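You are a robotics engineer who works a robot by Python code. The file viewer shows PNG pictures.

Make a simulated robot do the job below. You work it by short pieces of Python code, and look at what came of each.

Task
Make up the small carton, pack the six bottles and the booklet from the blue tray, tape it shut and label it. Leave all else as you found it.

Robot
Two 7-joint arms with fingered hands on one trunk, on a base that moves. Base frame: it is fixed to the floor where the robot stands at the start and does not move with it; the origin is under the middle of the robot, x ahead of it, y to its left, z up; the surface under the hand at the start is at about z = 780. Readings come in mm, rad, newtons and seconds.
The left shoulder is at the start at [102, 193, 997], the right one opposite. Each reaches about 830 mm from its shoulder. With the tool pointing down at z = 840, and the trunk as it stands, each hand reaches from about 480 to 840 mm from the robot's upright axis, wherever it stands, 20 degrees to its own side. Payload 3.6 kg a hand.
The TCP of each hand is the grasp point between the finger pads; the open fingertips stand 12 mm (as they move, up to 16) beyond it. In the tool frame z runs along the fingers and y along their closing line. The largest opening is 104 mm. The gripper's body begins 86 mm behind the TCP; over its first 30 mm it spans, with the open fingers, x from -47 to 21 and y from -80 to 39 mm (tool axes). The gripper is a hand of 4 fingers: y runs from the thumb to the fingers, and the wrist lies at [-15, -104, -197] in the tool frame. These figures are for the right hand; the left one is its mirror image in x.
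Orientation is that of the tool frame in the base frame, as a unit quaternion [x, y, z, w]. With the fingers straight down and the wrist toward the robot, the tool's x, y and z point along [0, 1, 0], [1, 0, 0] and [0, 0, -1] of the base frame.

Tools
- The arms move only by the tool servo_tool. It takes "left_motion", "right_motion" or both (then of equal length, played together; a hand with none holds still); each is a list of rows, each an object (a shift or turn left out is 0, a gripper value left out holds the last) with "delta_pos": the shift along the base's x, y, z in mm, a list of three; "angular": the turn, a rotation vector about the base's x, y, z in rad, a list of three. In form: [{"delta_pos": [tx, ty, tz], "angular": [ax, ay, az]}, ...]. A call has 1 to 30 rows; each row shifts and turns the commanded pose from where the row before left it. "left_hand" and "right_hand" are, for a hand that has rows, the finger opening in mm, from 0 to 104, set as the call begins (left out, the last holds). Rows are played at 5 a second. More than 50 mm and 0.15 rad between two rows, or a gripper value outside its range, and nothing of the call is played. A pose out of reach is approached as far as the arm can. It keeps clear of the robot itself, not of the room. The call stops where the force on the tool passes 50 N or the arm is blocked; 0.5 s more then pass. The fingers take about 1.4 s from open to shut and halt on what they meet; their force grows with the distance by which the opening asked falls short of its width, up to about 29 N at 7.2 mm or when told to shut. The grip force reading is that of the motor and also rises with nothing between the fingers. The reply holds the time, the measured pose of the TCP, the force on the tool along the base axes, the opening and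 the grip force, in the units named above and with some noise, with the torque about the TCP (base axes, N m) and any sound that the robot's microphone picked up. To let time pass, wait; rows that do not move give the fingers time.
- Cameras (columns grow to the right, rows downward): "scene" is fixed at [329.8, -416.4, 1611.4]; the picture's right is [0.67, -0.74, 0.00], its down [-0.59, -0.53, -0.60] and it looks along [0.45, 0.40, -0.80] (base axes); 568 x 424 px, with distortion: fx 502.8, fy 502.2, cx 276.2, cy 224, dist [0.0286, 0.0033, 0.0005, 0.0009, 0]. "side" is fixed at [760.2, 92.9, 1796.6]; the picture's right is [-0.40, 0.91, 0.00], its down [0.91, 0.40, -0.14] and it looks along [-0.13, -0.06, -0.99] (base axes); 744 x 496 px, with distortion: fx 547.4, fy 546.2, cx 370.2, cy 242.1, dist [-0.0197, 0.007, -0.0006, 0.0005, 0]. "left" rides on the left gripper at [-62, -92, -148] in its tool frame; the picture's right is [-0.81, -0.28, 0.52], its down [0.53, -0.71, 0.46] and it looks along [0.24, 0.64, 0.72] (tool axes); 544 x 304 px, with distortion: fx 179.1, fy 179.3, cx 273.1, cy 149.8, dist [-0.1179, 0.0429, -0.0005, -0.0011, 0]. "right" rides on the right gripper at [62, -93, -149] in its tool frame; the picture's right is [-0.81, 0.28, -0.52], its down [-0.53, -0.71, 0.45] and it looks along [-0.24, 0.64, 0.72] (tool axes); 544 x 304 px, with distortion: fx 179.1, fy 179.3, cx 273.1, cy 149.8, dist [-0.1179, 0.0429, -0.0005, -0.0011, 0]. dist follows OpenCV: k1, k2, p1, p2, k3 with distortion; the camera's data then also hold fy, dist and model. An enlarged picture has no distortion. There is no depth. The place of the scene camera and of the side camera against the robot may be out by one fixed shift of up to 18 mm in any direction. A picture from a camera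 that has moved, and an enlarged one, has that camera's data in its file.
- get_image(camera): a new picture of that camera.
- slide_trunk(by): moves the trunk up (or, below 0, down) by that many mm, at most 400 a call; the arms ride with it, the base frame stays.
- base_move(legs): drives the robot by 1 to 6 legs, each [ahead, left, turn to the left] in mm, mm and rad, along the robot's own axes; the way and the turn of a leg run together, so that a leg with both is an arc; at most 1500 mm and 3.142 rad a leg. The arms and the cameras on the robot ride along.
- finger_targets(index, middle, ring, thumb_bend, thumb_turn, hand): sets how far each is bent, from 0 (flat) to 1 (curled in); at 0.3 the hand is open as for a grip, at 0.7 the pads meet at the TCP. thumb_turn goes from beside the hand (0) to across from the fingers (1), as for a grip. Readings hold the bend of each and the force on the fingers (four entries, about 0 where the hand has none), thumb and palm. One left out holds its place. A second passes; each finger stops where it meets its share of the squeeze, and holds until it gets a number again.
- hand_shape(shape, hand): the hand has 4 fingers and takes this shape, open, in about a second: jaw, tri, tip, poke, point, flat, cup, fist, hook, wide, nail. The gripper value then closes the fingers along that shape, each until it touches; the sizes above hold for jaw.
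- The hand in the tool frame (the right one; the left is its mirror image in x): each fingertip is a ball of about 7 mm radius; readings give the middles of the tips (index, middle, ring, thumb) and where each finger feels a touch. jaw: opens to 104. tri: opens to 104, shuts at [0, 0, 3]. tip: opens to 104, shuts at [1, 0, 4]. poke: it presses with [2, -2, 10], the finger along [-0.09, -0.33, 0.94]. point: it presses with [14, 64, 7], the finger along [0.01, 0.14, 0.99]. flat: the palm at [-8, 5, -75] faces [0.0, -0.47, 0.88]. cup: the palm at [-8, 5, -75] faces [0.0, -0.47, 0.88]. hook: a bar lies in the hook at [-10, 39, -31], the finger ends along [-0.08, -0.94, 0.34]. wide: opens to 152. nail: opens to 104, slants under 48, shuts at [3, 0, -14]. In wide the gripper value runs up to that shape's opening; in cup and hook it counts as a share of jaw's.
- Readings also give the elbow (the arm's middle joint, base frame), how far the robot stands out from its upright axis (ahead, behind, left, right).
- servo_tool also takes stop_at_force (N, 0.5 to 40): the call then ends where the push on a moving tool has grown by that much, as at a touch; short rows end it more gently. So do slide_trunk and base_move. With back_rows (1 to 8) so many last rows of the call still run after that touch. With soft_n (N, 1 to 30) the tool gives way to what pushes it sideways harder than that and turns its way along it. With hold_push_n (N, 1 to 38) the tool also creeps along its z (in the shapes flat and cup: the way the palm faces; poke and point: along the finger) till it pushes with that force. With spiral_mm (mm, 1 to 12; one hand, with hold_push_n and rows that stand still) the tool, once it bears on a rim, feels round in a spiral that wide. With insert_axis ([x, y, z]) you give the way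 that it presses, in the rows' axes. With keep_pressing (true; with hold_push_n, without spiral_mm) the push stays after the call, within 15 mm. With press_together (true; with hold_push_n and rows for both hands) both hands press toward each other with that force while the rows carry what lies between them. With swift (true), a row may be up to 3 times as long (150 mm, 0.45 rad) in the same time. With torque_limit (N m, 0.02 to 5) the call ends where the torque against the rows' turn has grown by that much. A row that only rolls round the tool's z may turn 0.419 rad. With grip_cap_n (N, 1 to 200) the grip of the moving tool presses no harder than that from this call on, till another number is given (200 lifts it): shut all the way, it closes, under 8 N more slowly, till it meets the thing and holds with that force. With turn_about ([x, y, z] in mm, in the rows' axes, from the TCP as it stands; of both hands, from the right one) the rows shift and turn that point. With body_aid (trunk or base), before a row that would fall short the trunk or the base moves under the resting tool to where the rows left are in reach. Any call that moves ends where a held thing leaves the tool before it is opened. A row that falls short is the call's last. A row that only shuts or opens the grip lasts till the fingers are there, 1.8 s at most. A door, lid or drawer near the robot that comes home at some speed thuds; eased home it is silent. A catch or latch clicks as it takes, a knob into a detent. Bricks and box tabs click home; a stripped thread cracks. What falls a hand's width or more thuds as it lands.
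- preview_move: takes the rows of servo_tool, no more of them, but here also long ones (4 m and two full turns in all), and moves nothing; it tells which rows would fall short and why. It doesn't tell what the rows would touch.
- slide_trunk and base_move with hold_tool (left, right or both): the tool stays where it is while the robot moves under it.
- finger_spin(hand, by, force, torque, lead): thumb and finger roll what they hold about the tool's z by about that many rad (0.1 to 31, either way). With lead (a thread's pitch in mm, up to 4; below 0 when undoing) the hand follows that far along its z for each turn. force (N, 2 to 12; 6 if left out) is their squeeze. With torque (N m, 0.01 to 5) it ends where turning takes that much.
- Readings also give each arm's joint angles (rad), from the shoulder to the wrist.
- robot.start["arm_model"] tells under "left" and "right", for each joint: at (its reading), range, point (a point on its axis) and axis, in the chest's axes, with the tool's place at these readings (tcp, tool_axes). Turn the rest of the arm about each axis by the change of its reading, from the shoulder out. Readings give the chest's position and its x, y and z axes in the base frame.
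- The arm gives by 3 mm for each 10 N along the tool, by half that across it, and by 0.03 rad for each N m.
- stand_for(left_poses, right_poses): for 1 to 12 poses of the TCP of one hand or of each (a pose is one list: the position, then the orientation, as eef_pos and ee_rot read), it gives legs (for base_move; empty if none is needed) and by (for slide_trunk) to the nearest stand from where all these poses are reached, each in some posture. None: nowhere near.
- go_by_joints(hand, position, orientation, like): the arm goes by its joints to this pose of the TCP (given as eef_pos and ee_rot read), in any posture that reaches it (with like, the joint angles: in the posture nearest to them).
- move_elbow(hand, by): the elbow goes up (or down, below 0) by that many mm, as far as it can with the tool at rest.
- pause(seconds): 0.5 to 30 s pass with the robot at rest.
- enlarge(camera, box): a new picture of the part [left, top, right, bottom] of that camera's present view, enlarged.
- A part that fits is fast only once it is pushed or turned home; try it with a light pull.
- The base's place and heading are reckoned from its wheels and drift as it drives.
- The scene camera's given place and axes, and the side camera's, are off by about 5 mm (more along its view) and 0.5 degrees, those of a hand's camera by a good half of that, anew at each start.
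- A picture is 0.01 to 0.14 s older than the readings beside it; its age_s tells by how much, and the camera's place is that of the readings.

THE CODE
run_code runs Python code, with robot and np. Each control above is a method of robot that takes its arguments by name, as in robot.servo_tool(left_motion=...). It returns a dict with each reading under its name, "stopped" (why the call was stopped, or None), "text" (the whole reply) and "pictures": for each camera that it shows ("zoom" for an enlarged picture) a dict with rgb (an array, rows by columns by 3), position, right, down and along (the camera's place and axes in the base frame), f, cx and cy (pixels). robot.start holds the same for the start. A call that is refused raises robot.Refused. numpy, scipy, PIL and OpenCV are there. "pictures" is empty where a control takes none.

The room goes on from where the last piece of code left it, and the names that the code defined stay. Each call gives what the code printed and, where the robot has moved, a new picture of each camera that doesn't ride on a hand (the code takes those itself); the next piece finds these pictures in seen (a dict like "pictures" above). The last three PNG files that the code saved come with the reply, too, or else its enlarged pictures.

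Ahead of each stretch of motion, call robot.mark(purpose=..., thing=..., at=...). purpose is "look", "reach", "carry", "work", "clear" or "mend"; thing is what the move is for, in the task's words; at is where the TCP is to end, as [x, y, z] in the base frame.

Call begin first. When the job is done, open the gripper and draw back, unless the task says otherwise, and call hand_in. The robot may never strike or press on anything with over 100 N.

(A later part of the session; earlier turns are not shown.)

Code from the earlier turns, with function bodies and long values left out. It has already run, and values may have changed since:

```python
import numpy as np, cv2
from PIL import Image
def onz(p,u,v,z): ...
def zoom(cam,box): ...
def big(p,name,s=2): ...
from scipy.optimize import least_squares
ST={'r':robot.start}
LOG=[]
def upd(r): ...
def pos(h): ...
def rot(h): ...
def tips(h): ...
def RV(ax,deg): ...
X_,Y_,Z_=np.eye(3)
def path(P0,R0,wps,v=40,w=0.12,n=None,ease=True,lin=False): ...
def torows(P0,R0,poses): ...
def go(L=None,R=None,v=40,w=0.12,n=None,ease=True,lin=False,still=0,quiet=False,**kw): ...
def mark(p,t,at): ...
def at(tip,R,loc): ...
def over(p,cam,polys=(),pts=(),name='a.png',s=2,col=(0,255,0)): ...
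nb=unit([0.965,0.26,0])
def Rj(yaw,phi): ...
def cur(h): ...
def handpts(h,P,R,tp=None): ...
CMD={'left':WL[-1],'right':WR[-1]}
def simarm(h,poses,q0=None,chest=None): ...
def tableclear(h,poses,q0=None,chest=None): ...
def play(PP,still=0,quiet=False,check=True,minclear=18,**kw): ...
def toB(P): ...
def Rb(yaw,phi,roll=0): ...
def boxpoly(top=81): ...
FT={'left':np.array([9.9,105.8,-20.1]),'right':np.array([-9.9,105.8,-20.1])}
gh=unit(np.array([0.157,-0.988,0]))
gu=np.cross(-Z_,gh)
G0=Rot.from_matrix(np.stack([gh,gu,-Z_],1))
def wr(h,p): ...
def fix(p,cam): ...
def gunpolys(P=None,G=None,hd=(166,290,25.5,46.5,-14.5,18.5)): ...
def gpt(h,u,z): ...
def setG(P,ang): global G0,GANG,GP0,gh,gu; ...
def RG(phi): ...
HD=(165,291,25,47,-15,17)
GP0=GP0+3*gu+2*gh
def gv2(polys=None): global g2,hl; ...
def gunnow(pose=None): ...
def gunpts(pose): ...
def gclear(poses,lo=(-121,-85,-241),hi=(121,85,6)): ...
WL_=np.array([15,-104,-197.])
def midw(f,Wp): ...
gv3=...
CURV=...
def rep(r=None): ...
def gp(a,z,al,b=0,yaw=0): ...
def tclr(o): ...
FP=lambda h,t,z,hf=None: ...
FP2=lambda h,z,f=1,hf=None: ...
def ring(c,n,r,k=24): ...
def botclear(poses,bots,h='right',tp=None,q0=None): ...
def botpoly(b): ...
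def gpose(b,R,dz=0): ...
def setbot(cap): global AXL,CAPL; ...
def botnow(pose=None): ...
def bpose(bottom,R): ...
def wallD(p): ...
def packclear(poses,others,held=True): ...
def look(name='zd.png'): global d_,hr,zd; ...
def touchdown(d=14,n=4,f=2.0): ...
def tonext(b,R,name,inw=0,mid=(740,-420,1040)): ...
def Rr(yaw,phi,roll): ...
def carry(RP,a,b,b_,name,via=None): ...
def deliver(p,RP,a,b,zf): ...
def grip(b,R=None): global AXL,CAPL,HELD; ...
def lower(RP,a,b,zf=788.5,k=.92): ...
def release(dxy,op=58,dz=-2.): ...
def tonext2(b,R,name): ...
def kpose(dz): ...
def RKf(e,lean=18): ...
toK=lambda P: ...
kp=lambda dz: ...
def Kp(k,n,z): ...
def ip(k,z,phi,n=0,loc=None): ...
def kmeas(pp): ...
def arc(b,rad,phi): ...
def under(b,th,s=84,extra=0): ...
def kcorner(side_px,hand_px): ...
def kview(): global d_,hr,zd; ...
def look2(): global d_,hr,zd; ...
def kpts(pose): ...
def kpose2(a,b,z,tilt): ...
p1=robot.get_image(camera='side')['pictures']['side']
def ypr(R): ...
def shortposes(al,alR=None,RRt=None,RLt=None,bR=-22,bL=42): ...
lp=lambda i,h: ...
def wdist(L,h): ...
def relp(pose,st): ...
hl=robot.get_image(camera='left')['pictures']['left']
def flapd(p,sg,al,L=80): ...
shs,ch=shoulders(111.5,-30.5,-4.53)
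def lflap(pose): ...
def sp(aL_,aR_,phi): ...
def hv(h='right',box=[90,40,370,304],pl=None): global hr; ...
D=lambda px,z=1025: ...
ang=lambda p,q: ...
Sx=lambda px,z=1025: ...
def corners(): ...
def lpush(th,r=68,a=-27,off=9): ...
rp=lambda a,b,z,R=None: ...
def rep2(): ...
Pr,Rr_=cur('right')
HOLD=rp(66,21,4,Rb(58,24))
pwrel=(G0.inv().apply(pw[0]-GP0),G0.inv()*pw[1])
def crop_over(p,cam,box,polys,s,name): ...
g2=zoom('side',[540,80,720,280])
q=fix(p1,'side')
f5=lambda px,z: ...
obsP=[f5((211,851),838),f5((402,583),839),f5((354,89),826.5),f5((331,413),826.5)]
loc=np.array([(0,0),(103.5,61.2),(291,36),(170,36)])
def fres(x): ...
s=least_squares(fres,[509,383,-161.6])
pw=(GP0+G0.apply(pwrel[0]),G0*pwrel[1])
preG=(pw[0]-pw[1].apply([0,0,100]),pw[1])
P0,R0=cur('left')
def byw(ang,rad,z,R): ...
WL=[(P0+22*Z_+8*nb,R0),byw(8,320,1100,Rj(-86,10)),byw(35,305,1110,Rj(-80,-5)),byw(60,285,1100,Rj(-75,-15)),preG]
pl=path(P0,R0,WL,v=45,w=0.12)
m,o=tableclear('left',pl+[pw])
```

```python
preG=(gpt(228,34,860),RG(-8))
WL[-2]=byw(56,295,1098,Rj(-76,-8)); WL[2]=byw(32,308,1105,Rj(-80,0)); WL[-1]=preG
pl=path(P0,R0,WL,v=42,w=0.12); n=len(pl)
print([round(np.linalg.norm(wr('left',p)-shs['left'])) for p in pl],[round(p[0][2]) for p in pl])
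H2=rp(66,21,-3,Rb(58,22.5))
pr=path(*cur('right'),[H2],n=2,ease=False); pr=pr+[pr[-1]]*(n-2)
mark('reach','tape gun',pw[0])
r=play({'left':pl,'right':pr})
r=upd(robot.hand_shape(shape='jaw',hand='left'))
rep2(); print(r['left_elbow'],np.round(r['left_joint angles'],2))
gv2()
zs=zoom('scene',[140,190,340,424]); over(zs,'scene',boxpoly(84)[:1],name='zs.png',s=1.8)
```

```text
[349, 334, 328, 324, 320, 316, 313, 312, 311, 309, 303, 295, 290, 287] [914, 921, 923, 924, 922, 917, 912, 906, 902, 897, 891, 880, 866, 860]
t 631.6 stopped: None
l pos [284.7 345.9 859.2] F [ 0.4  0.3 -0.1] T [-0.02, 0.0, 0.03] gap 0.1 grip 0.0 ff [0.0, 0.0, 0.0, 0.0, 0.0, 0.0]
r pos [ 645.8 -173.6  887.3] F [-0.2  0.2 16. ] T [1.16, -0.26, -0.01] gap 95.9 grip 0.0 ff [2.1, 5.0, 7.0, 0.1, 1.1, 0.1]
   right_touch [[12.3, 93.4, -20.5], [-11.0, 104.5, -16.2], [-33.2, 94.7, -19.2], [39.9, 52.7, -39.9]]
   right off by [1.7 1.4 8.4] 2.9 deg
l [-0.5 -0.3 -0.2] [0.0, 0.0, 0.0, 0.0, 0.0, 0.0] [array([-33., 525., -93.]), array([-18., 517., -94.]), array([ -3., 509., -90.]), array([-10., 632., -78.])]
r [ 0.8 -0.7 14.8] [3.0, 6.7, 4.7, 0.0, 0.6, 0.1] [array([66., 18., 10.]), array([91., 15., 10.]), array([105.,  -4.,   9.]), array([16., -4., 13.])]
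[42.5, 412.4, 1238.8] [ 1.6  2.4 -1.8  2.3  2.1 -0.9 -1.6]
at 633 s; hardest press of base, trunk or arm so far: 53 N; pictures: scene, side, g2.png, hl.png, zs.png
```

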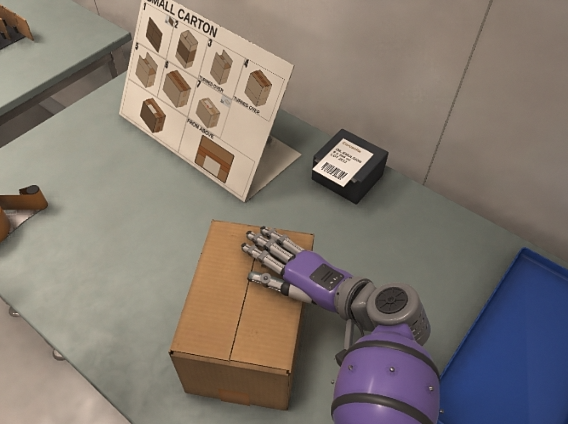

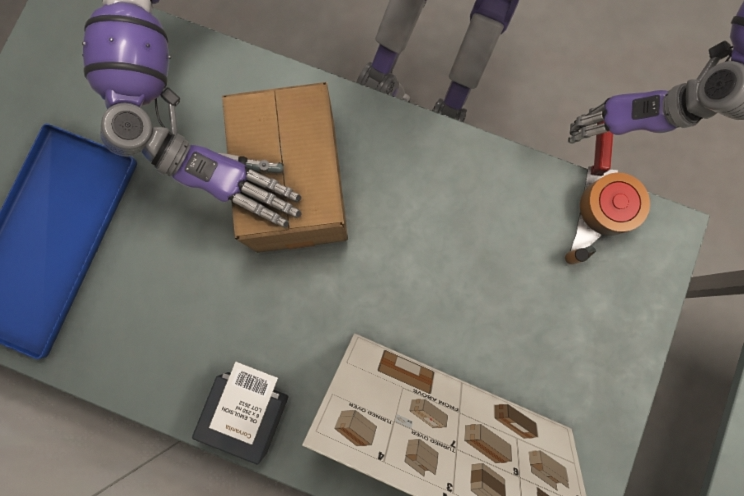

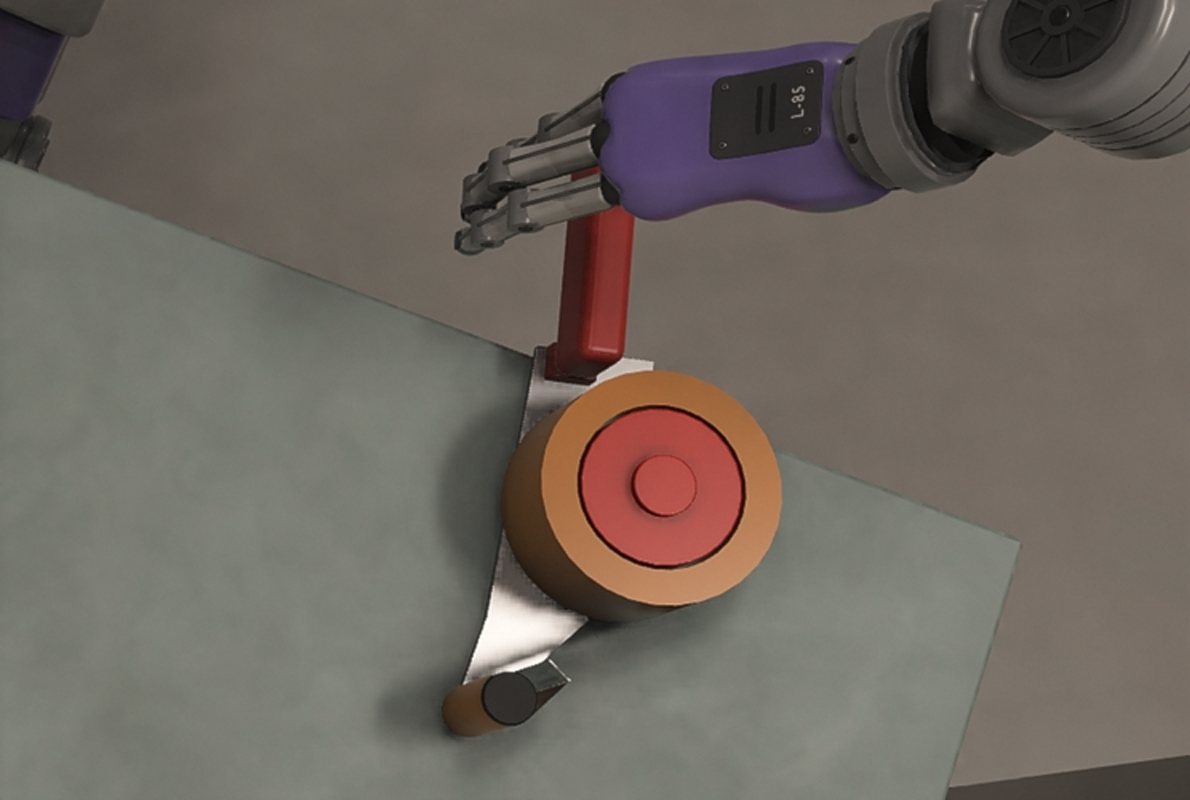

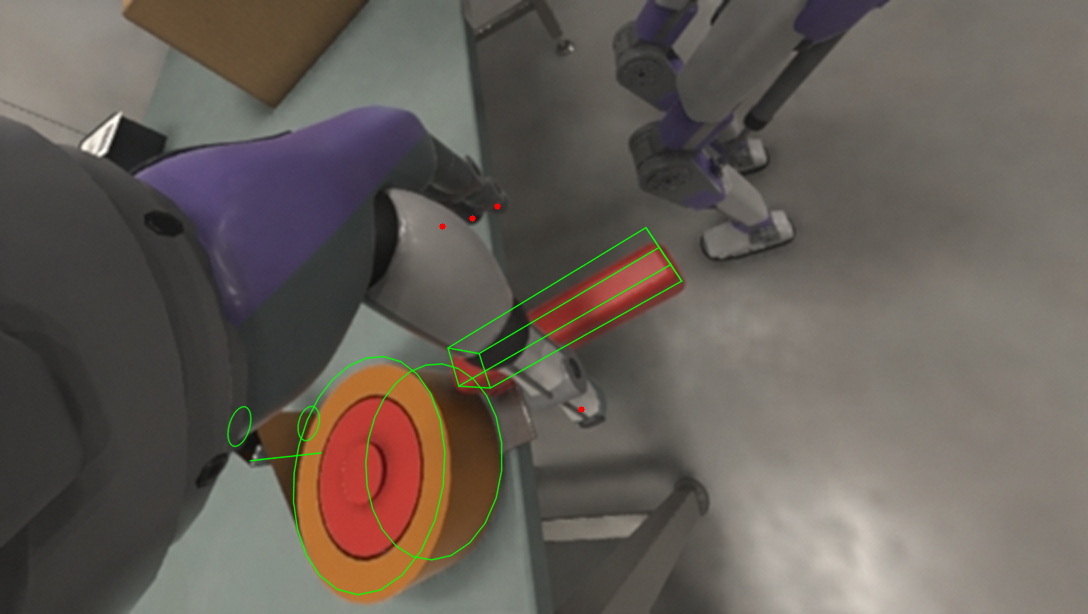

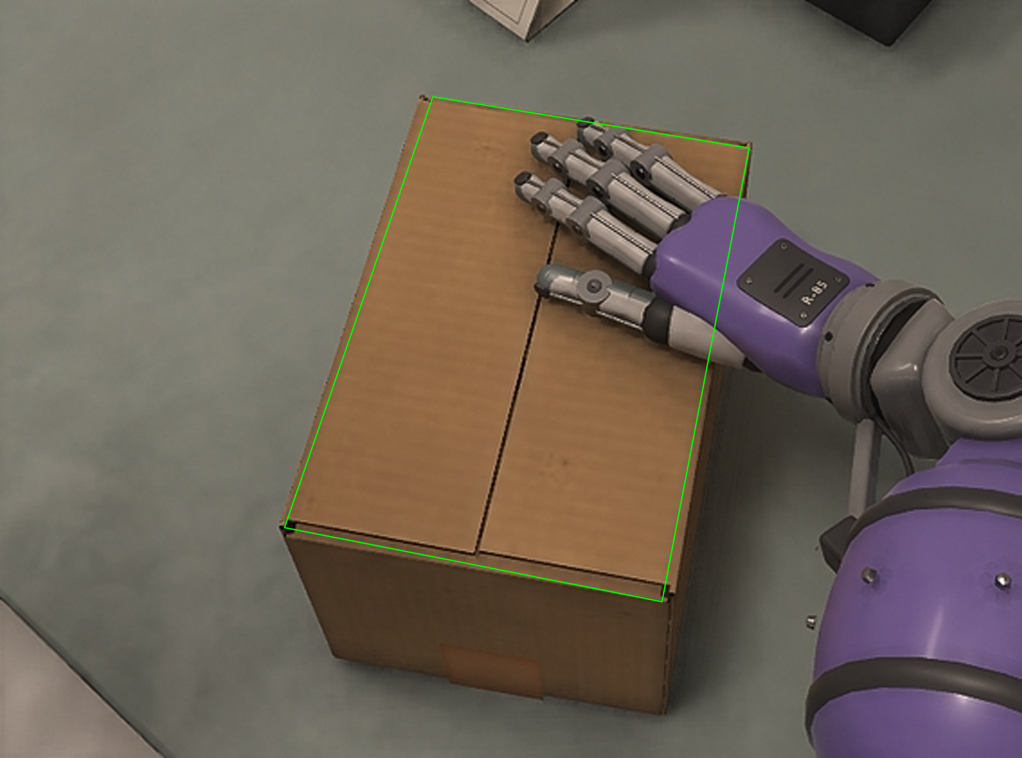

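```python
for i in list(range(81,93))+[104,114,117]:
    L=LOG[i]; print(i,L['t'],L['left_bend'],L['left_finger forces'],np.round(L['left_fingertips']).astype(int).tolist(),L['left_contact_force'],L['left_wrist_torque'])
print(LOG[90].get('left_touch'),LOG[92].get('left_touch'))
setG(GP0+3.5*gu+0.5*gh,GANG); pw=(GP0+G0.apply(pwrel[0]),G0*pwrel[1]); print(pw[0])
over(hl,'left',gunpolys(hd=HD),tips('left'),name='hl.png',s=2)
```

```text
81 270.9 [0.31, 0.3, 0.3, 0.34, 0.97] [0.0, 0.0, 0.0, 0.2, 0.0, 0.0] [[-6, 57, 3], [11, 59, 4], [28, 59, 0], [0, -60, 2]] [-0.7, -0.5, 0.5] [-0.01, -0.04, 0.04]
82 272.9 [0.72, 0.74, 0.72, 0.34, 0.98] [0.5, 0.0, 0.1, 0.0, 0.0, 0.0] [[-6, 3, 2], [10, 4, -8], [27, 5, -5], [0, -59, 1]] [-0.9, -0.2, -0.9] [0.03, -0.03, -0.01]
83 273.7 [0.79, 0.89, 0.86, 0.34, 0.98] [0.4, 3.0, 1.4, 0.2, 1.5, 0.1] [[-3, -16, -11], [9, -18, -35], [23, -24, -32], [0, -59, 1]] [0.9, -0.1, -0.1] [-0.04, 0.09, -0.01]
84 274.4 [0.81, 0.94, 0.91, 0.3, 0.98] [2.4, 5.8, 11.9, 0.0, 10.0, 0.0] [[-3, -19, -14], [10, -22, -46], [24, -22, -43], [0, -59, 1]] [-0.8, -0.4, -0.8] [-0.14, 0.38, 0.0]
85 275.1 [0.81, 0.94, 0.91, 0.33, 0.98] [2.5, 5.3, 11.3, 0.1, 9.7, 0.0] [[-3, -19, -14], [10, -22, -46], [24, -22, -43], [0, -60, 2]] [-0.2, 1.1, -1.2] [-0.17, 0.33, 0.0]
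86 277.2 [0.78, 0.93, 0.91, 0.34, 0.98] [0.2, 3.2, 5.9, 0.0, 0.0, 0.6] [[-5, -6, -10], [9, -10, -45], [23, -14, -47], [-1, -58, 2]] [0.8, 0.4, -0.4] [0.01, 0.09, 0.01]
87 277.9 [0.78, 0.93, 0.91, 0.34, 0.98] [0.3, 3.3, 6.0, 0.1, 0.0, 0.7] [[-5, -6, -10], [9, -10, -45], [23, -14, -47], [-1, -59, 2]] [0.7, 0.8, 0.5] [-0.03, 0.12, -0.03]
88 278.6 [0.78, 0.93, 0.91, 0.34, 0.98] [0.2, 3.3, 6.0, 0.0, 0.0, 0.7] [[-5, -6, -10], [9, -10, -45], [23, -14, -47], [-1, -59, 2]] [0.9, 0.0, -0.6] [-0.02, 0.08, -0.01]
89 279.9 [0.82, 0.93, 0.92, 0.38, 1.0] [7.1, 6.7, 8.6, 0.0, 9.3, 8.3] [[-5, -12, -20], [10, -9, -46], [23, -11, -49], [-4, -13, 3]] [0.4, 0.4, -0.4] [0.02, 0.03, 0.1]
90 280.7 [0.82, 0.93, 0.92, 0.39, 1.0] [6.6, 6.6, 8.6, 0.1, 8.2, 7.5] [[-5, -12, -20], [10, -9, -46], [23, -11, -49], [-4, -13, 3]] [0.0, 0.7, 0.0] [0.01, 0.06, 0.1]
91 283.0 [0.82, 0.92, 0.92, 0.4, 1.0] [5.3, 5.0, 12.6, 0.1, 7.7, 6.7] [[-4, -11, -20], [9, -7, -45], [24, -12, -49], [-3, -12, 3]] [-1.2, 0.9, -3.4] [-0.16, 0.42, -0.01]
92 288.4 [0.84, 0.92, 0.92, 0.78, 1.0] [10.4, 15.1, 11.5, 0.1, 22.2, 13.9] [[-6, -13, -24], [9, -7, -46], [24, -9, -49], [5, 2, -1]] [0.1, 0.2, -3.1] [-0.16, -0.23, 0.0]
104 313.0 [0.84, 0.92, 0.93, 0.78, 1.0] [22.7, 22.6, 16.6, 0.0, 16.6, 18.0] [[-8, -13, -25], [10, -7, -44], [24, -10, -51], [5, 2, -1]] [-4.6, -1.3, 1.0] [-0.46, 0.84, 0.25]
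114 341.8 [0.86, 0.92, 0.92, 0.78, 1.0] [13.6, 18.2, 24.1, 0.0, 25.3, 18.4] [[-7, -15, -29], [10, -6, -45], [24, -8, -51], [5, 3, -2]] [3.6, 1.2, -4.8] [0.21, -1.2, -0.15]
117 351.7 [0.86, 0.92, 0.92, 0.79, 1.0] [16.8, 21.6, 17.4, 0.0, 16.7, 10.9] [[-8, -15, -28], [10, -6, -45], [24, -9, -50], [4, 2, -2]] [-0.2, -1.5, 0.1] [0.03, 0.21, -0.06]
[[-9.9, 20.4, -52.2], [8.9, -1.0, -43.4], [29.6, 19.5, -51.1], [-8.0, -14.9, -73.3]] [[-7.7, 21.0, -51.2], [7.8, -3.9, -42.8], [30.8, 21.8, -50.2], [-5.5, -13.8, -70.9]]
[276.  368.  758.2]
at 633 s; hardest press of base, trunk or arm so far: 53 N; pictures: hl.png
```

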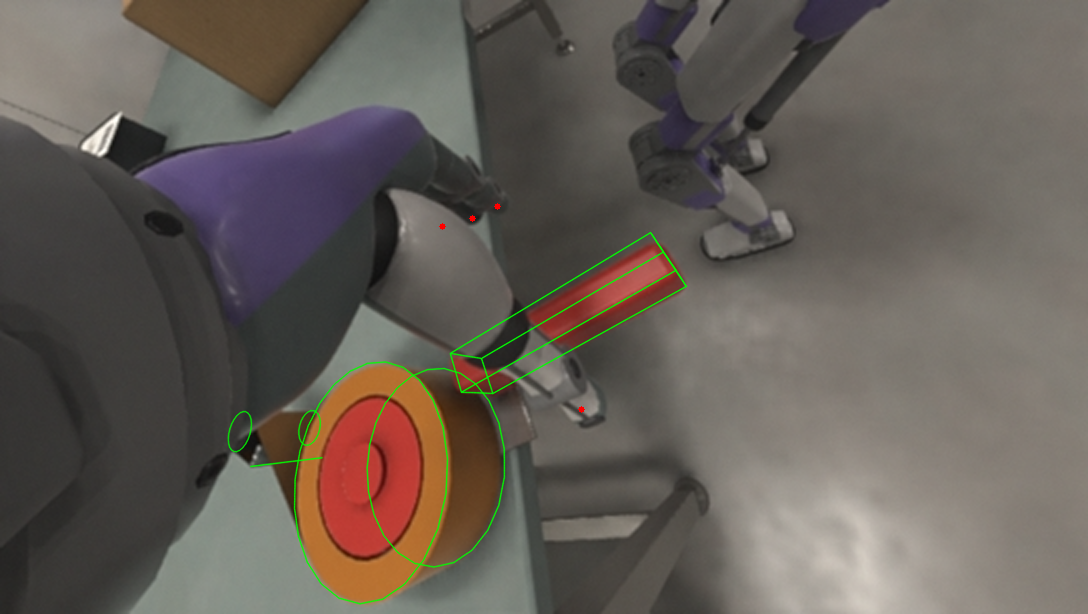

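```python
CMD.pop('left',None)
mark('reach','tape gun',pw[0])
r=go(L=[(gpt(228,41,812),RG(-15)),pw],v=24,w=0.06,still=1)
print('handle centre in tool',rot('left').inv().apply(gpt(228,36,811.5)-pos('left')).round(1))
assert np.linalg.norm(r['left_contact_force'])<3
r=upd(robot.finger_targets(index=1,middle=1,ring=1,hand='left'))
r=upd(robot.pause(seconds=1.5))
L=r; print(L['left_bend'],L['left_finger forces'],np.round(L['left_fingertips']).astype(int).tolist(),L['left_contact_force'],L['left_wrist_torque'],L.get('left_touch'))
g2=zoom('side',[540,80,720,280]); over(g2,'side',gunpolys(hd=HD),name='g2.png',s=1.4)
```

```text
t 634.4 stopped: None
l pos [274.9 364.7 759.9] F [ 0.2 -0.3  0.4] T [0.0, 0.0, 0.01] gap 101.3 grip 0.0 ff [0.0, 0.0, 0.0, 0.0, 0.0, 0.0]
   right_touch [[12.6, 93.6, -20.3], [-11.5, 103.8, -14.7], [-32.3, 95.2, -19.0], None]
   left off by [-1.1 -3.3  1.7] 0.2 deg
handle centre in tool [  1.9  -1.4 -54.4]
[0.8, 0.95, 0.92, 0.31, 0.97] [0.0, 0.9, 7.4, 0.1, 4.2, 0.0] [[-4, -14, -13], [10, -20, -47], [23, -24, -47], [0, -59, 2]] [-0.4, -0.5, -0.3] [-0.09, 0.23, -0.08] [None, [14.4, -8.0, -38.1], [25.4, -9.2, -38.7], [-10.0, -20.4, -72.8]]
at 637 s; hardest press of base, trunk or arm so far: 53 N; pictures: scene, side, g2.png
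```

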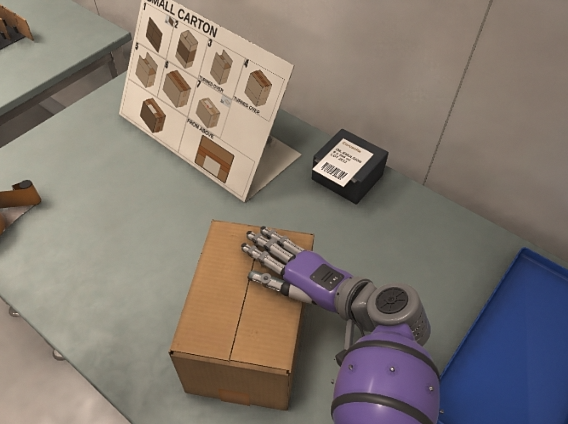

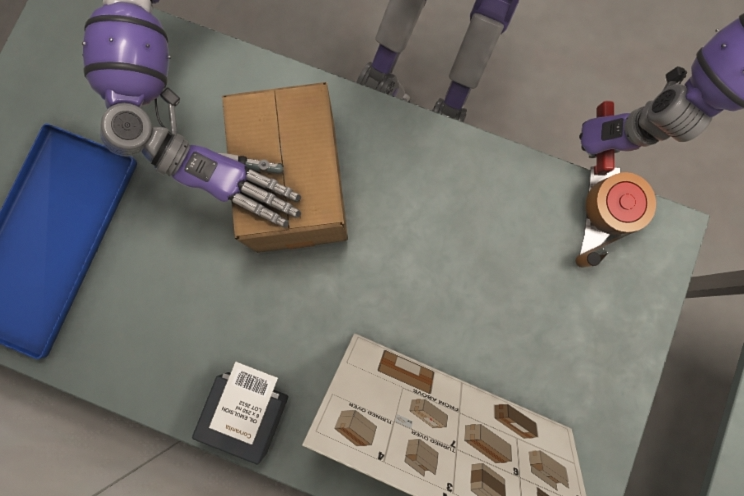

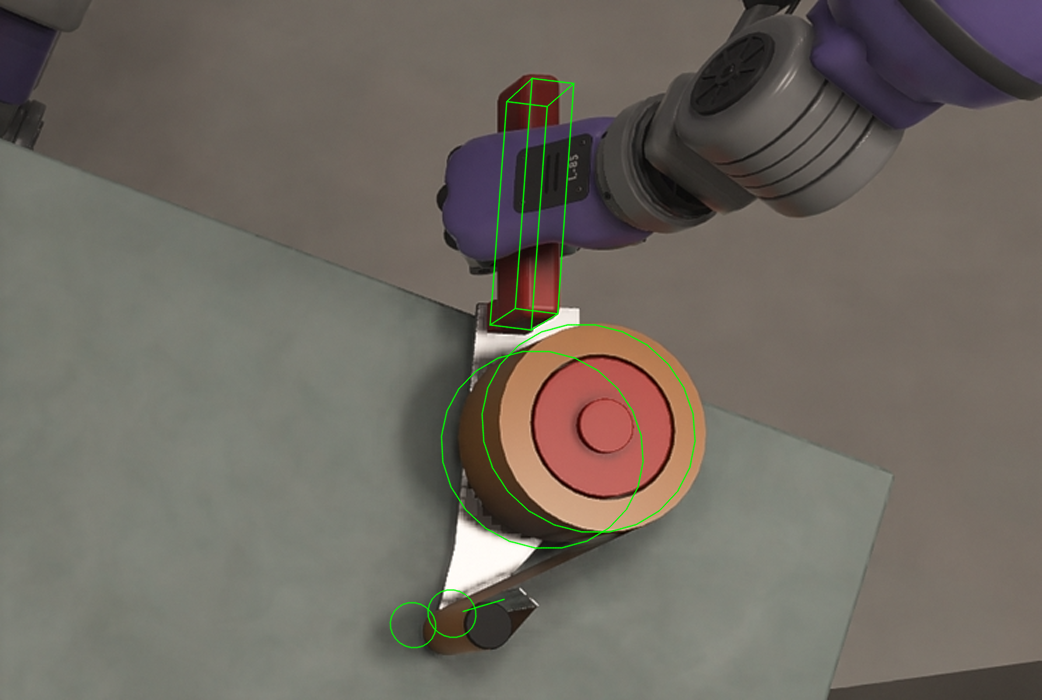

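```python
def gq():
    L=ST['r']; print(L['t'],L['left_bend'],L['left_finger forces'],np.round(L['left_fingertips']).astype(int).tolist(),L['left_contact_force'],L['left_wrist_torque'],L.get('left_touch'))
r=upd(robot.finger_targets(index=1,middle=1,ring=1,thumb_bend=0.8,hand='left')); gq()
r=upd(robot.pause(seconds=1.0)); gq()
g2=zoom('side',[540,80,720,280]); over(g2,'side',gunpolys(hd=HD),name='g2.png',s=1.4)
hl=zoom('left',[170,60,400,304]); over(hl,'left',gunpolys(hd=HD),tips('left'),name='hl.png',s=2)
```

```text
639.3 [0.84, 0.96, 0.94, 0.38, 1.0] [2.3, 10.0, 20.2, 0.0, 11.4, 15.3] [[-4, -16, -23], [10, -13, -51], [25, -16, -53], [-3, -24, 4]] [-0.3, 0.1, 0.0] [-0.2, 0.46, 0.0] [[-9.5, 17.2, -52.4], [10.8, -6.6, -47.0], [26.0, -4.8, -41.9], [-8.0, -15.1, -75.4]]
640.3 [0.84, 0.96, 0.94, 0.38, 1.0] [2.1, 9.9, 20.3, 0.1, 11.4, 15.3] [[-4, -16, -23], [10, -13, -51], [25, -16, -53], [-3, -24, 4]] [0.1, -0.3, -0.2] [-0.16, 0.47, -0.03] [[-9.7, 18.1, -52.4], [11.0, -6.3, -47.0], [25.9, -5.4, -41.7], [-7.9, -15.6, -75.7]]
at 640 s; hardest press of base, trunk or arm so far: 53 N; pictures: scene, side, g2.png, hl.png
```

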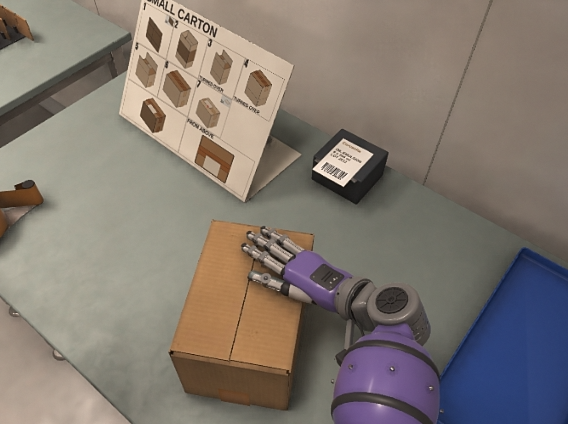

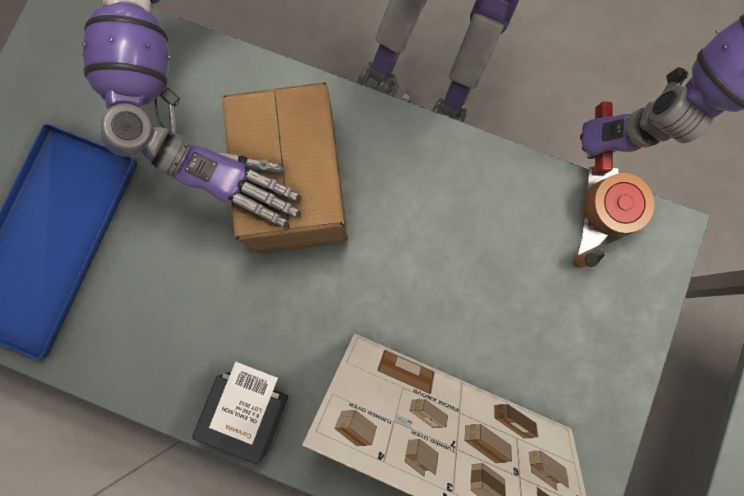

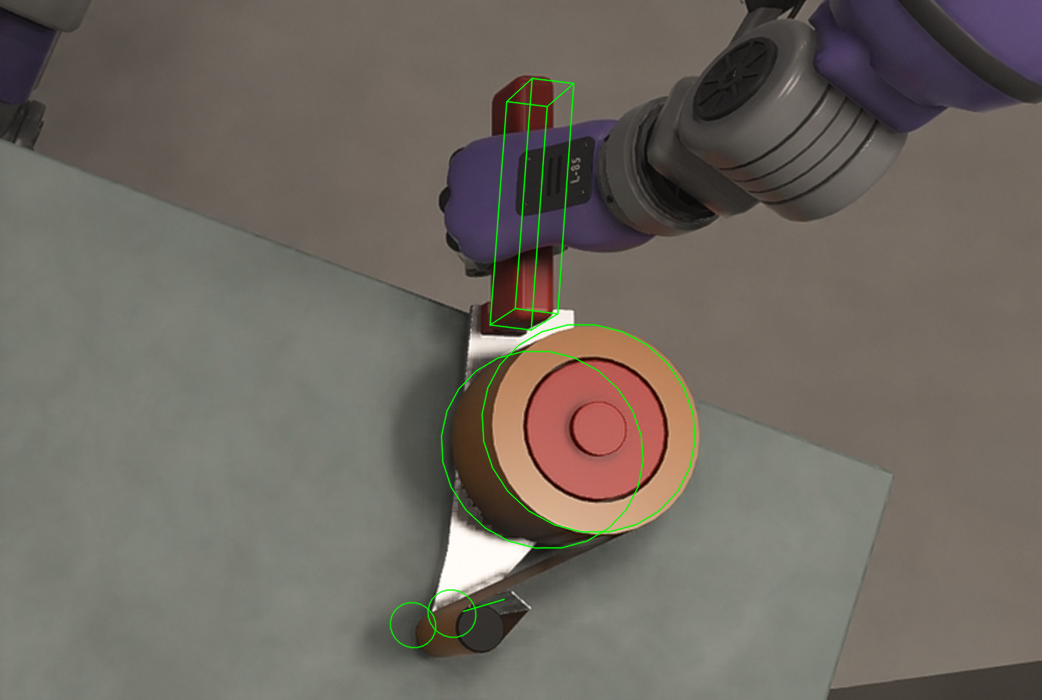

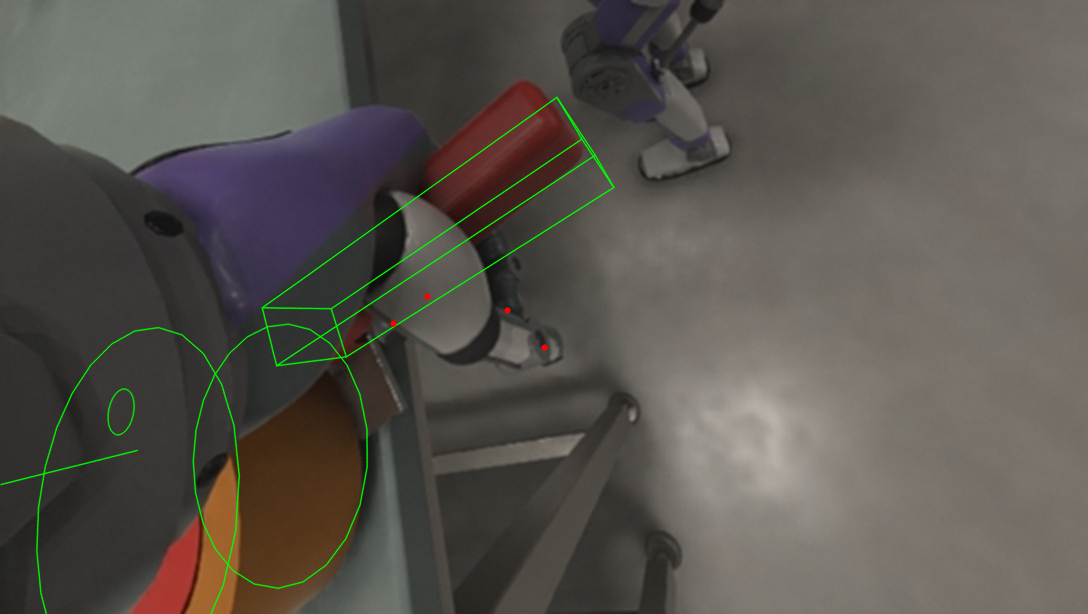

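```python
GT=np.array([241.3,33.3,-70.2])
end=gp(-165,-40,88); print('end',end[0].round(0),ypr(end[1]),'wrist',wr('left',end).round(0),round(np.linalg.norm(wr('left',end)-shs['left'])))
CMD.pop('left',None); P0,R0=cur('left'); print('wrist now',wr('left',(P0,R0)).round(0),np.degrees((end[1]*R0.inv()).magnitude()))
WL=[(P0+[4,10,50],R0),midw(0.12,(345,410,1110)),midw(0.42,(452,325,1200)),midw(0.75,(478,150,1235)),end]
pl=path(P0,R0,WL,v=40,w=0.11); print(len(pl))
gc=gclear(pl,(-121,-85,-161),(121,85,6)); o=simarm('left',pl)
for (P,R),g_,x in zip(pl,gc,o): print(P.round(0),'roller',toB(gunnow((P,R))[0]).round(0),g_,round(np.linalg.norm(wr('left',(P,R))-shs['left'])),x[1][3].round(0),round(x[2],1))
print(robot.preview_move(left_motion=torows(P0,R0,pl))['text'])
```

```text
end [ 422. -306. 1141.] [  5.  -1. -89.] wrist [ 301. -119. 1131.] 294
wrist now [284. 402. 979.] 123.9655809827955
26
[275. 373. 780.] roller [ 213.  495. -111.] (405, 13) 307 [ 106.  445. 1225.] 0.0
[280. 376. 818.] roller [222. 499. -75.] (411, 49) 297 [  84.  433. 1241.] 0.0
[295. 364. 853.] roller [237. 496. -50.] (410, 73) 296 [  79.  429. 1244.] 0.0
[314. 346. 882.] roller [250. 484. -29.] (401, 93) 295 [  83.  432. 1243.] 0.0
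[333. 326. 911.] roller [262. 473. -12.] (393, 110) 297 [  91.  436. 1240.] 0.0
[351. 303. 937.] roller [271. 460.   1.] (375, 124) 300 [ 102.  441. 1235.] 0.0
[370. 278. 962.] roller [277. 444.  11.] (353, 136) 303 [ 116.  447. 1229.] 0.0
[389. 252. 984.] roller [280. 425.  19.] (331, 146) 305 [ 133.  453. 1221.] 0.0
[ 407.  224. 1005.] roller [281. 406.  25.] (308, 155) 306 [ 151.  458. 1213.] 0.0
[ 425.  195. 1026.] roller [278. 385.  31.] (285, 161) 307 [ 171.  462. 1204.] 0.0
[ 441.  166. 1047.] roller [273. 363.  35.] (262, 167) 307 [ 192.  465. 1193.] 0.0
[ 457.  136. 1069.] roller [265. 342.  40.] (241, 173) 307 [ 214.  466. 1182.] 0.0
[ 473.  108. 1091.] roller [257. 319.  47.] (222, 180) 308 [ 239.  464. 1169.] 0.0
[ 489.   80. 1114.] roller [247. 295.  54.] (204, 189) 309 [ 267.  460. 1154.] 0.0
[ 504.   51. 1137.] roller [234. 270.  61.] (185, 197) 310 [ 298.  451. 1141.] 0.0
[ 518.   20. 1157.] roller [218. 242.  66.] (161, 204) 309 [ 327.  439. 1133.] 0.0
[ 529.  -13. 1174.] roller [195. 212.  66.] (127, 206) 304 [ 355.  425. 1130.] 0.0
[ 535.  -48. 1182.] roller [166. 182.  60.] (88, 200) 295 [ 379.  409. 1129.] 0.1
[ 533.  -86. 1183.] roller [130. 151.  48.] (46, 190) 281 [ 406.  386. 1122.] 0.1
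[ 526. -125. 1182.] roller [ 89. 121.  36.] (15, 179) 269 [ 437.  351. 1106.] 0.0
[ 513. -162. 1180.] roller [44. 94. 24.] (2, 169) 260 [ 463.  306. 1083.] 0.3
[ 497. -198. 1175.] roller [-3. 69. 12.] (0, 158) 256 [ 481.  253. 1061.] 0.1
[ 477. -231. 1168.] roller [-50.  46.  -1.] (0, 145) 258 [ 487.  198. 1040.] 0.1
[ 455. -263. 1159.] roller [-97.  26. -16.] (0, 132) 268 [ 482.  146. 1021.] 0.1
[ 433. -293. 1147.] roller [-144.    8.  -32.] (11, 116) 285 [ 468.  101. 1004.] 0.1
[ 422. -306. 1141.] roller [-165.    0.  -40.] (32, 109) 294 [460.  82. 998.] 0.0
every row is in reach
left fingertips at the last pose, as now bent (base frame): [[406.0, -285.0, 1147.0], [407.0, -257.0, 1134.0], [402.0, -255.0, 1120.0], [401.0, -314.0, 1145.0]]
at 640 s; hardest press of base, trunk or arm so far: 53 N; pictures: scene, side
```

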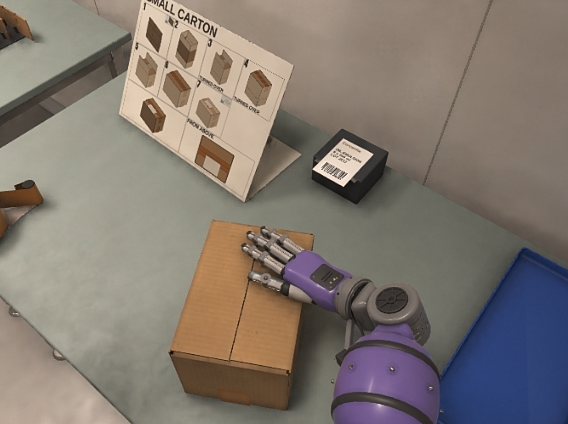

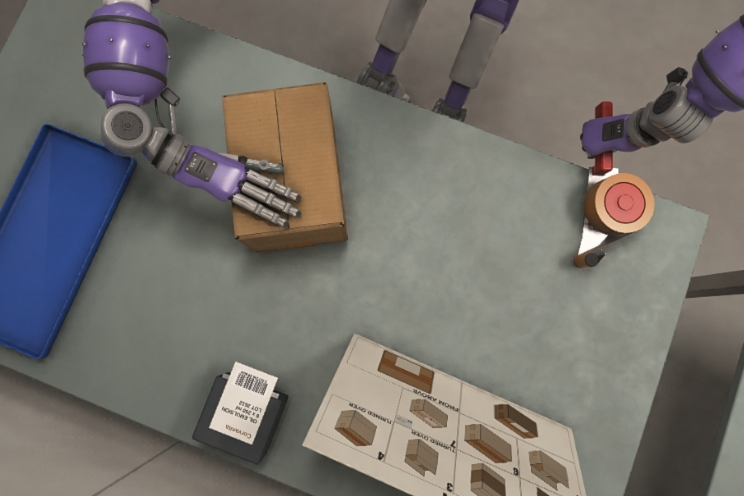

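```python
pre=gp(-150,-42,85)
end=gp(-40,50,68,b=75)
print('end wrist',wr('left',end).round(0),np.degrees((end[1]*R0.inv()).magnitude()))
WL=[(P0+[4,10,50],R0),midw(0.14,(345,410,1110)),midw(0.48,(452,325,1195)),midw(0.82,(492,170,1235)),end,gp(-125,42,72,b=10),gp(-152,5,79),pre]
pl=path(P0,R0,WL,v=38,w=0.11); print(len(pl))
gc=gclear(pl,(-121,-85,-161),(121,85,6)); o=simarm('left',pl)
rh=[p for p,_ in handpts('right',pos('right'),rot('right'),ST['r']['right_fingertips'])]
for (P,R),g_,x in zip(pl,gc,o): print(wr('left',(P,R)).round(0),'roller',toB(gunnow((P,R))[0]).round(0),g_,round(np.linalg.norm(wr('left',(P,R))-shs['left'])),x[1][3].round(0),round(min(np.linalg.norm(gunpts((P,R))-q_,axis=1).min() for q_ in rh)))
print(robot.preview_move(left_motion=torows(P0,R0,pl[-30:] if len(pl)<=30 else [pl[i] for i in np.round(np.linspace(0,len(pl)-1,30)).astype(int)]))['text'])
```

```text
end wrist [ 442.   51. 1231.] 137.26395902607388
31
[284. 408. 999.] roller [ 213.  495. -112.] (405, 12) 307 [ 106.  445. 1224.] 495
[ 290.  414. 1035.] roller [221. 499. -78.] (411, 46) 298 [  86.  434. 1240.] 496
[ 307.  419. 1064.] roller [234. 502. -58.] (416, 67) 297 [  80.  430. 1244.] 500
[ 326.  415. 1089.] roller [244. 495. -43.] (410, 84) 295 [  83.  431. 1245.] 493
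[ 345.  410. 1110.] roller [252. 487. -31.] (404, 97) 296 [  89.  434. 1243.] 479
[ 363.  405. 1128.] roller [257. 480. -22.] (389, 106) 298 [  98.  438. 1240.] 463
[ 380.  397. 1144.] roller [259. 469. -16.] (372, 113) 301 [ 109.  443. 1235.] 442
[ 396.  387. 1157.] roller [259. 456. -11.] (352, 118) 303 [ 123.  449. 1230.] 419
[ 411.  375. 1168.] roller [256. 440.  -8.] (329, 122) 304 [ 138.  454. 1223.] 396
[ 425.  361. 1177.] roller [250. 423.  -6.] (307, 125) 305 [ 155.  458. 1216.] 373
[ 437.  347. 1185.] roller [242. 405.  -4.] (285, 128) 306 [ 172.  462. 1207.] 350
[ 448.  332. 1192.] roller [231. 386.  -3.] (264, 131) 306 [ 190.  464. 1198.] 329
[ 458.  316. 1199.] roller [220. 367.  -0.] (243, 134) 307 [ 209.  466. 1187.] 310
[ 469.  300. 1206.] roller [208. 344.   4.] (222, 139) 309 [ 233.  465. 1173.] 292
[ 480.  282. 1214.] roller [197. 320.   9.] (201, 145) 312 [ 259.  461. 1156.] 269
[ 490.  262. 1220.] roller [184. 294.  14.] (179, 152) 316 [ 288.  454. 1140.] 247
[ 497.  241. 1227.] roller [168. 266.  20.] (153, 159) 318 [ 314.  444. 1130.] 224
[ 501.  218. 1231.] roller [148. 238.  25.] (125, 166) 317 [ 338.  433. 1126.] 197
[ 499.  194. 1234.] roller [123. 211.  30.] (96, 173) 312 [ 358.  423. 1127.] 168
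[ 491.  167. 1235.] roller [ 92. 185.  34.] (72, 178) 302 [ 376.  411. 1129.] 140
[ 479.  140. 1236.] roller [ 58. 159.  38.] (49, 184) 291 [ 396.  396. 1128.] 112
[ 466.  112. 1236.] roller [ 25. 132.  44.] (31, 191) 283 [ 420.  373. 1120.] 94
[ 453.   80. 1235.] roller [-10. 103.  48.] (30, 197) 277 [ 446.  341. 1109.] 84
[ 442.   44. 1231.] roller [-42.  70.  50.] (33, 200) 278 [ 470.  300. 1098.] 73
[ 430.    9. 1230.] roller [-65.  45.  48.] (31, 198) 284 [ 488.  260. 1099.] 80
[ 411.  -24. 1227.] roller [-93.  26.  46.] (29, 196) 287 [ 500.  221. 1101.] 103
[ 389.  -54. 1224.] roller [-122.   11.   42.] (26, 192) 292 [ 507.  182. 1104.] 127
[ 365.  -78. 1209.] roller [-140.    3.   28.] (18, 178) 292 [ 508.  150. 1104.] 123
[ 343.  -94. 1183.] roller [-152.   -0.    4.] (19, 153) 290 [ 505.  129. 1096.] 127
[ 328. -104. 1149.] roller [-152.   -1.  -27.] (19, 122) 290 [ 502.  119. 1083.] 128
[ 324. -105. 1132.] roller [-150.    0.  -42.] (17, 107) 290 [ 500.  118. 1076.] 128
every row is in reach
left fingertips at the last pose, as now bent (base frame): [[430.0, -271.0, 1148.0], [430.0, -243.0, 1134.0], [425.0, -241.0, 1120.0], [425.0, -300.0, 1147.0]]
at 640 s; hardest press of base, trunk or arm so far: 53 N; pictures: scene, side
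```

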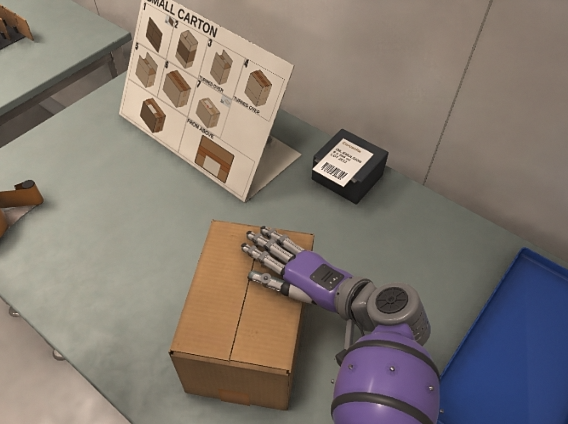

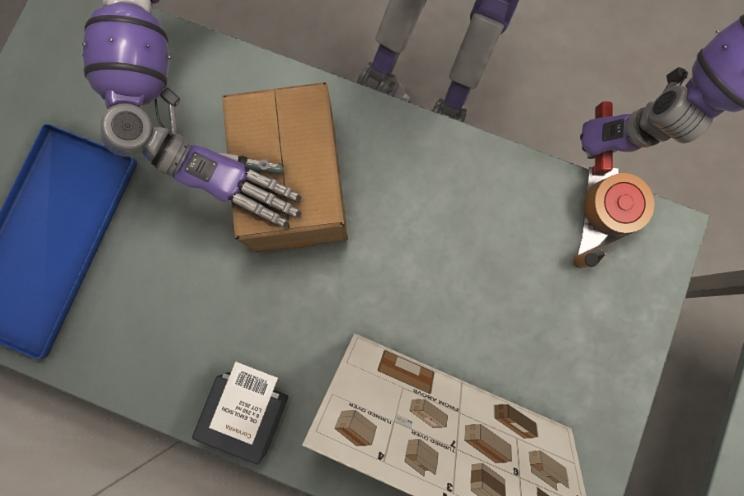

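```python
mark('carry','tape gun',pre[0])
r=go(L=[(P0+[4,10,50],R0)],v=25,quiet=True); gq()
f=r['left_finger forces']; assert f[5]+f[4]>10 and r['left_contact_force'][2]<-2.5
hl=zoom('left',[170,60,400,304]); big(hl,'hl.png',1.4)
end=gp(-50,62,68,b=62); WL=[midw(0.14,(345,410,1112)),midw(0.48,(452,325,1200)),midw(0.82,(492,170,1245)),end]
r=go(L=WL,v=38,w=0.11,still=2); gq(); rep()
gv3(zb=[60,150,330,424],db=[170,0,440,230])
```

```text
641.7 [0.84, 0.96, 0.95, 0.38, 1.0] [2.2, 9.5, 20.5, 0.0, 11.3, 15.2] [[-4, -16, -23], [10, -13, -51], [25, -16, -53], [-3, -24, 4]] [1.0, 0.0, -4.4] [-0.19, 0.44, 0.0] [[-10.5, 17.0, -52.6], [10.6, -5.9, -47.0], [25.5, -4.2, -41.8], [-7.9, -15.1, -74.6]]
t 647.2 stopped: None
l pos [ 568.  -152.6 1250.5] F [ 0.8 -0.2 -3.6] T [-0.16, -0.26, 0.0] gap 14.8 grip 25.4 ff [1.1, 9.4, 19.0, 0.1, 8.6, 11.8]
   left_mean force [0.23, 0.35, -3.57]
   left_touch [[-10.0, 17.6, -50.7], [10.9, -6.4, -47.2], [29.1, 14.2, -52.1], [-7.6, -16.0, -74.6]]
   right_mean force [-0.07, 0.34, 15.47]
   right_touch [[11.9, 94.2, -20.2], [-10.8, 103.6, -15.6], [-33.2, 94.6, -18.5], None]
   left off by [ 4.  -1.2  1.3] 0.9 deg
647.2 [0.84, 0.96, 0.96, 0.38, 1.0] [1.1, 9.4, 19.0, 0.1, 8.6, 11.8] [[-4, -16, -23], [11, -12, -51], [25, -17, -55], [-3, -24, 4]] [0.8, -0.2, -3.6] [-0.16, -0.26, 0.0] [[-10.0, 17.6, -50.7], [10.9, -6.4, -47.2], [29.1, 14.2, -52.1], [-7.6, -16.0, -74.6]]
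L [0.4 0.2 0.6] T_nb -0.14 ff [1.1, 9.4, 19.0, 0.1, 8.6, 11.8] | R [ 0.1  0.3 15.5] | roller B [-44.5  61.6  63.6] alpha 68.5 axis yaw -0.5 axis tilt -0.6
at 647 s; hardest press of base, trunk or arm so far: 53 N; pictures: scene, side, hl.png, g1.png, g2.png
```

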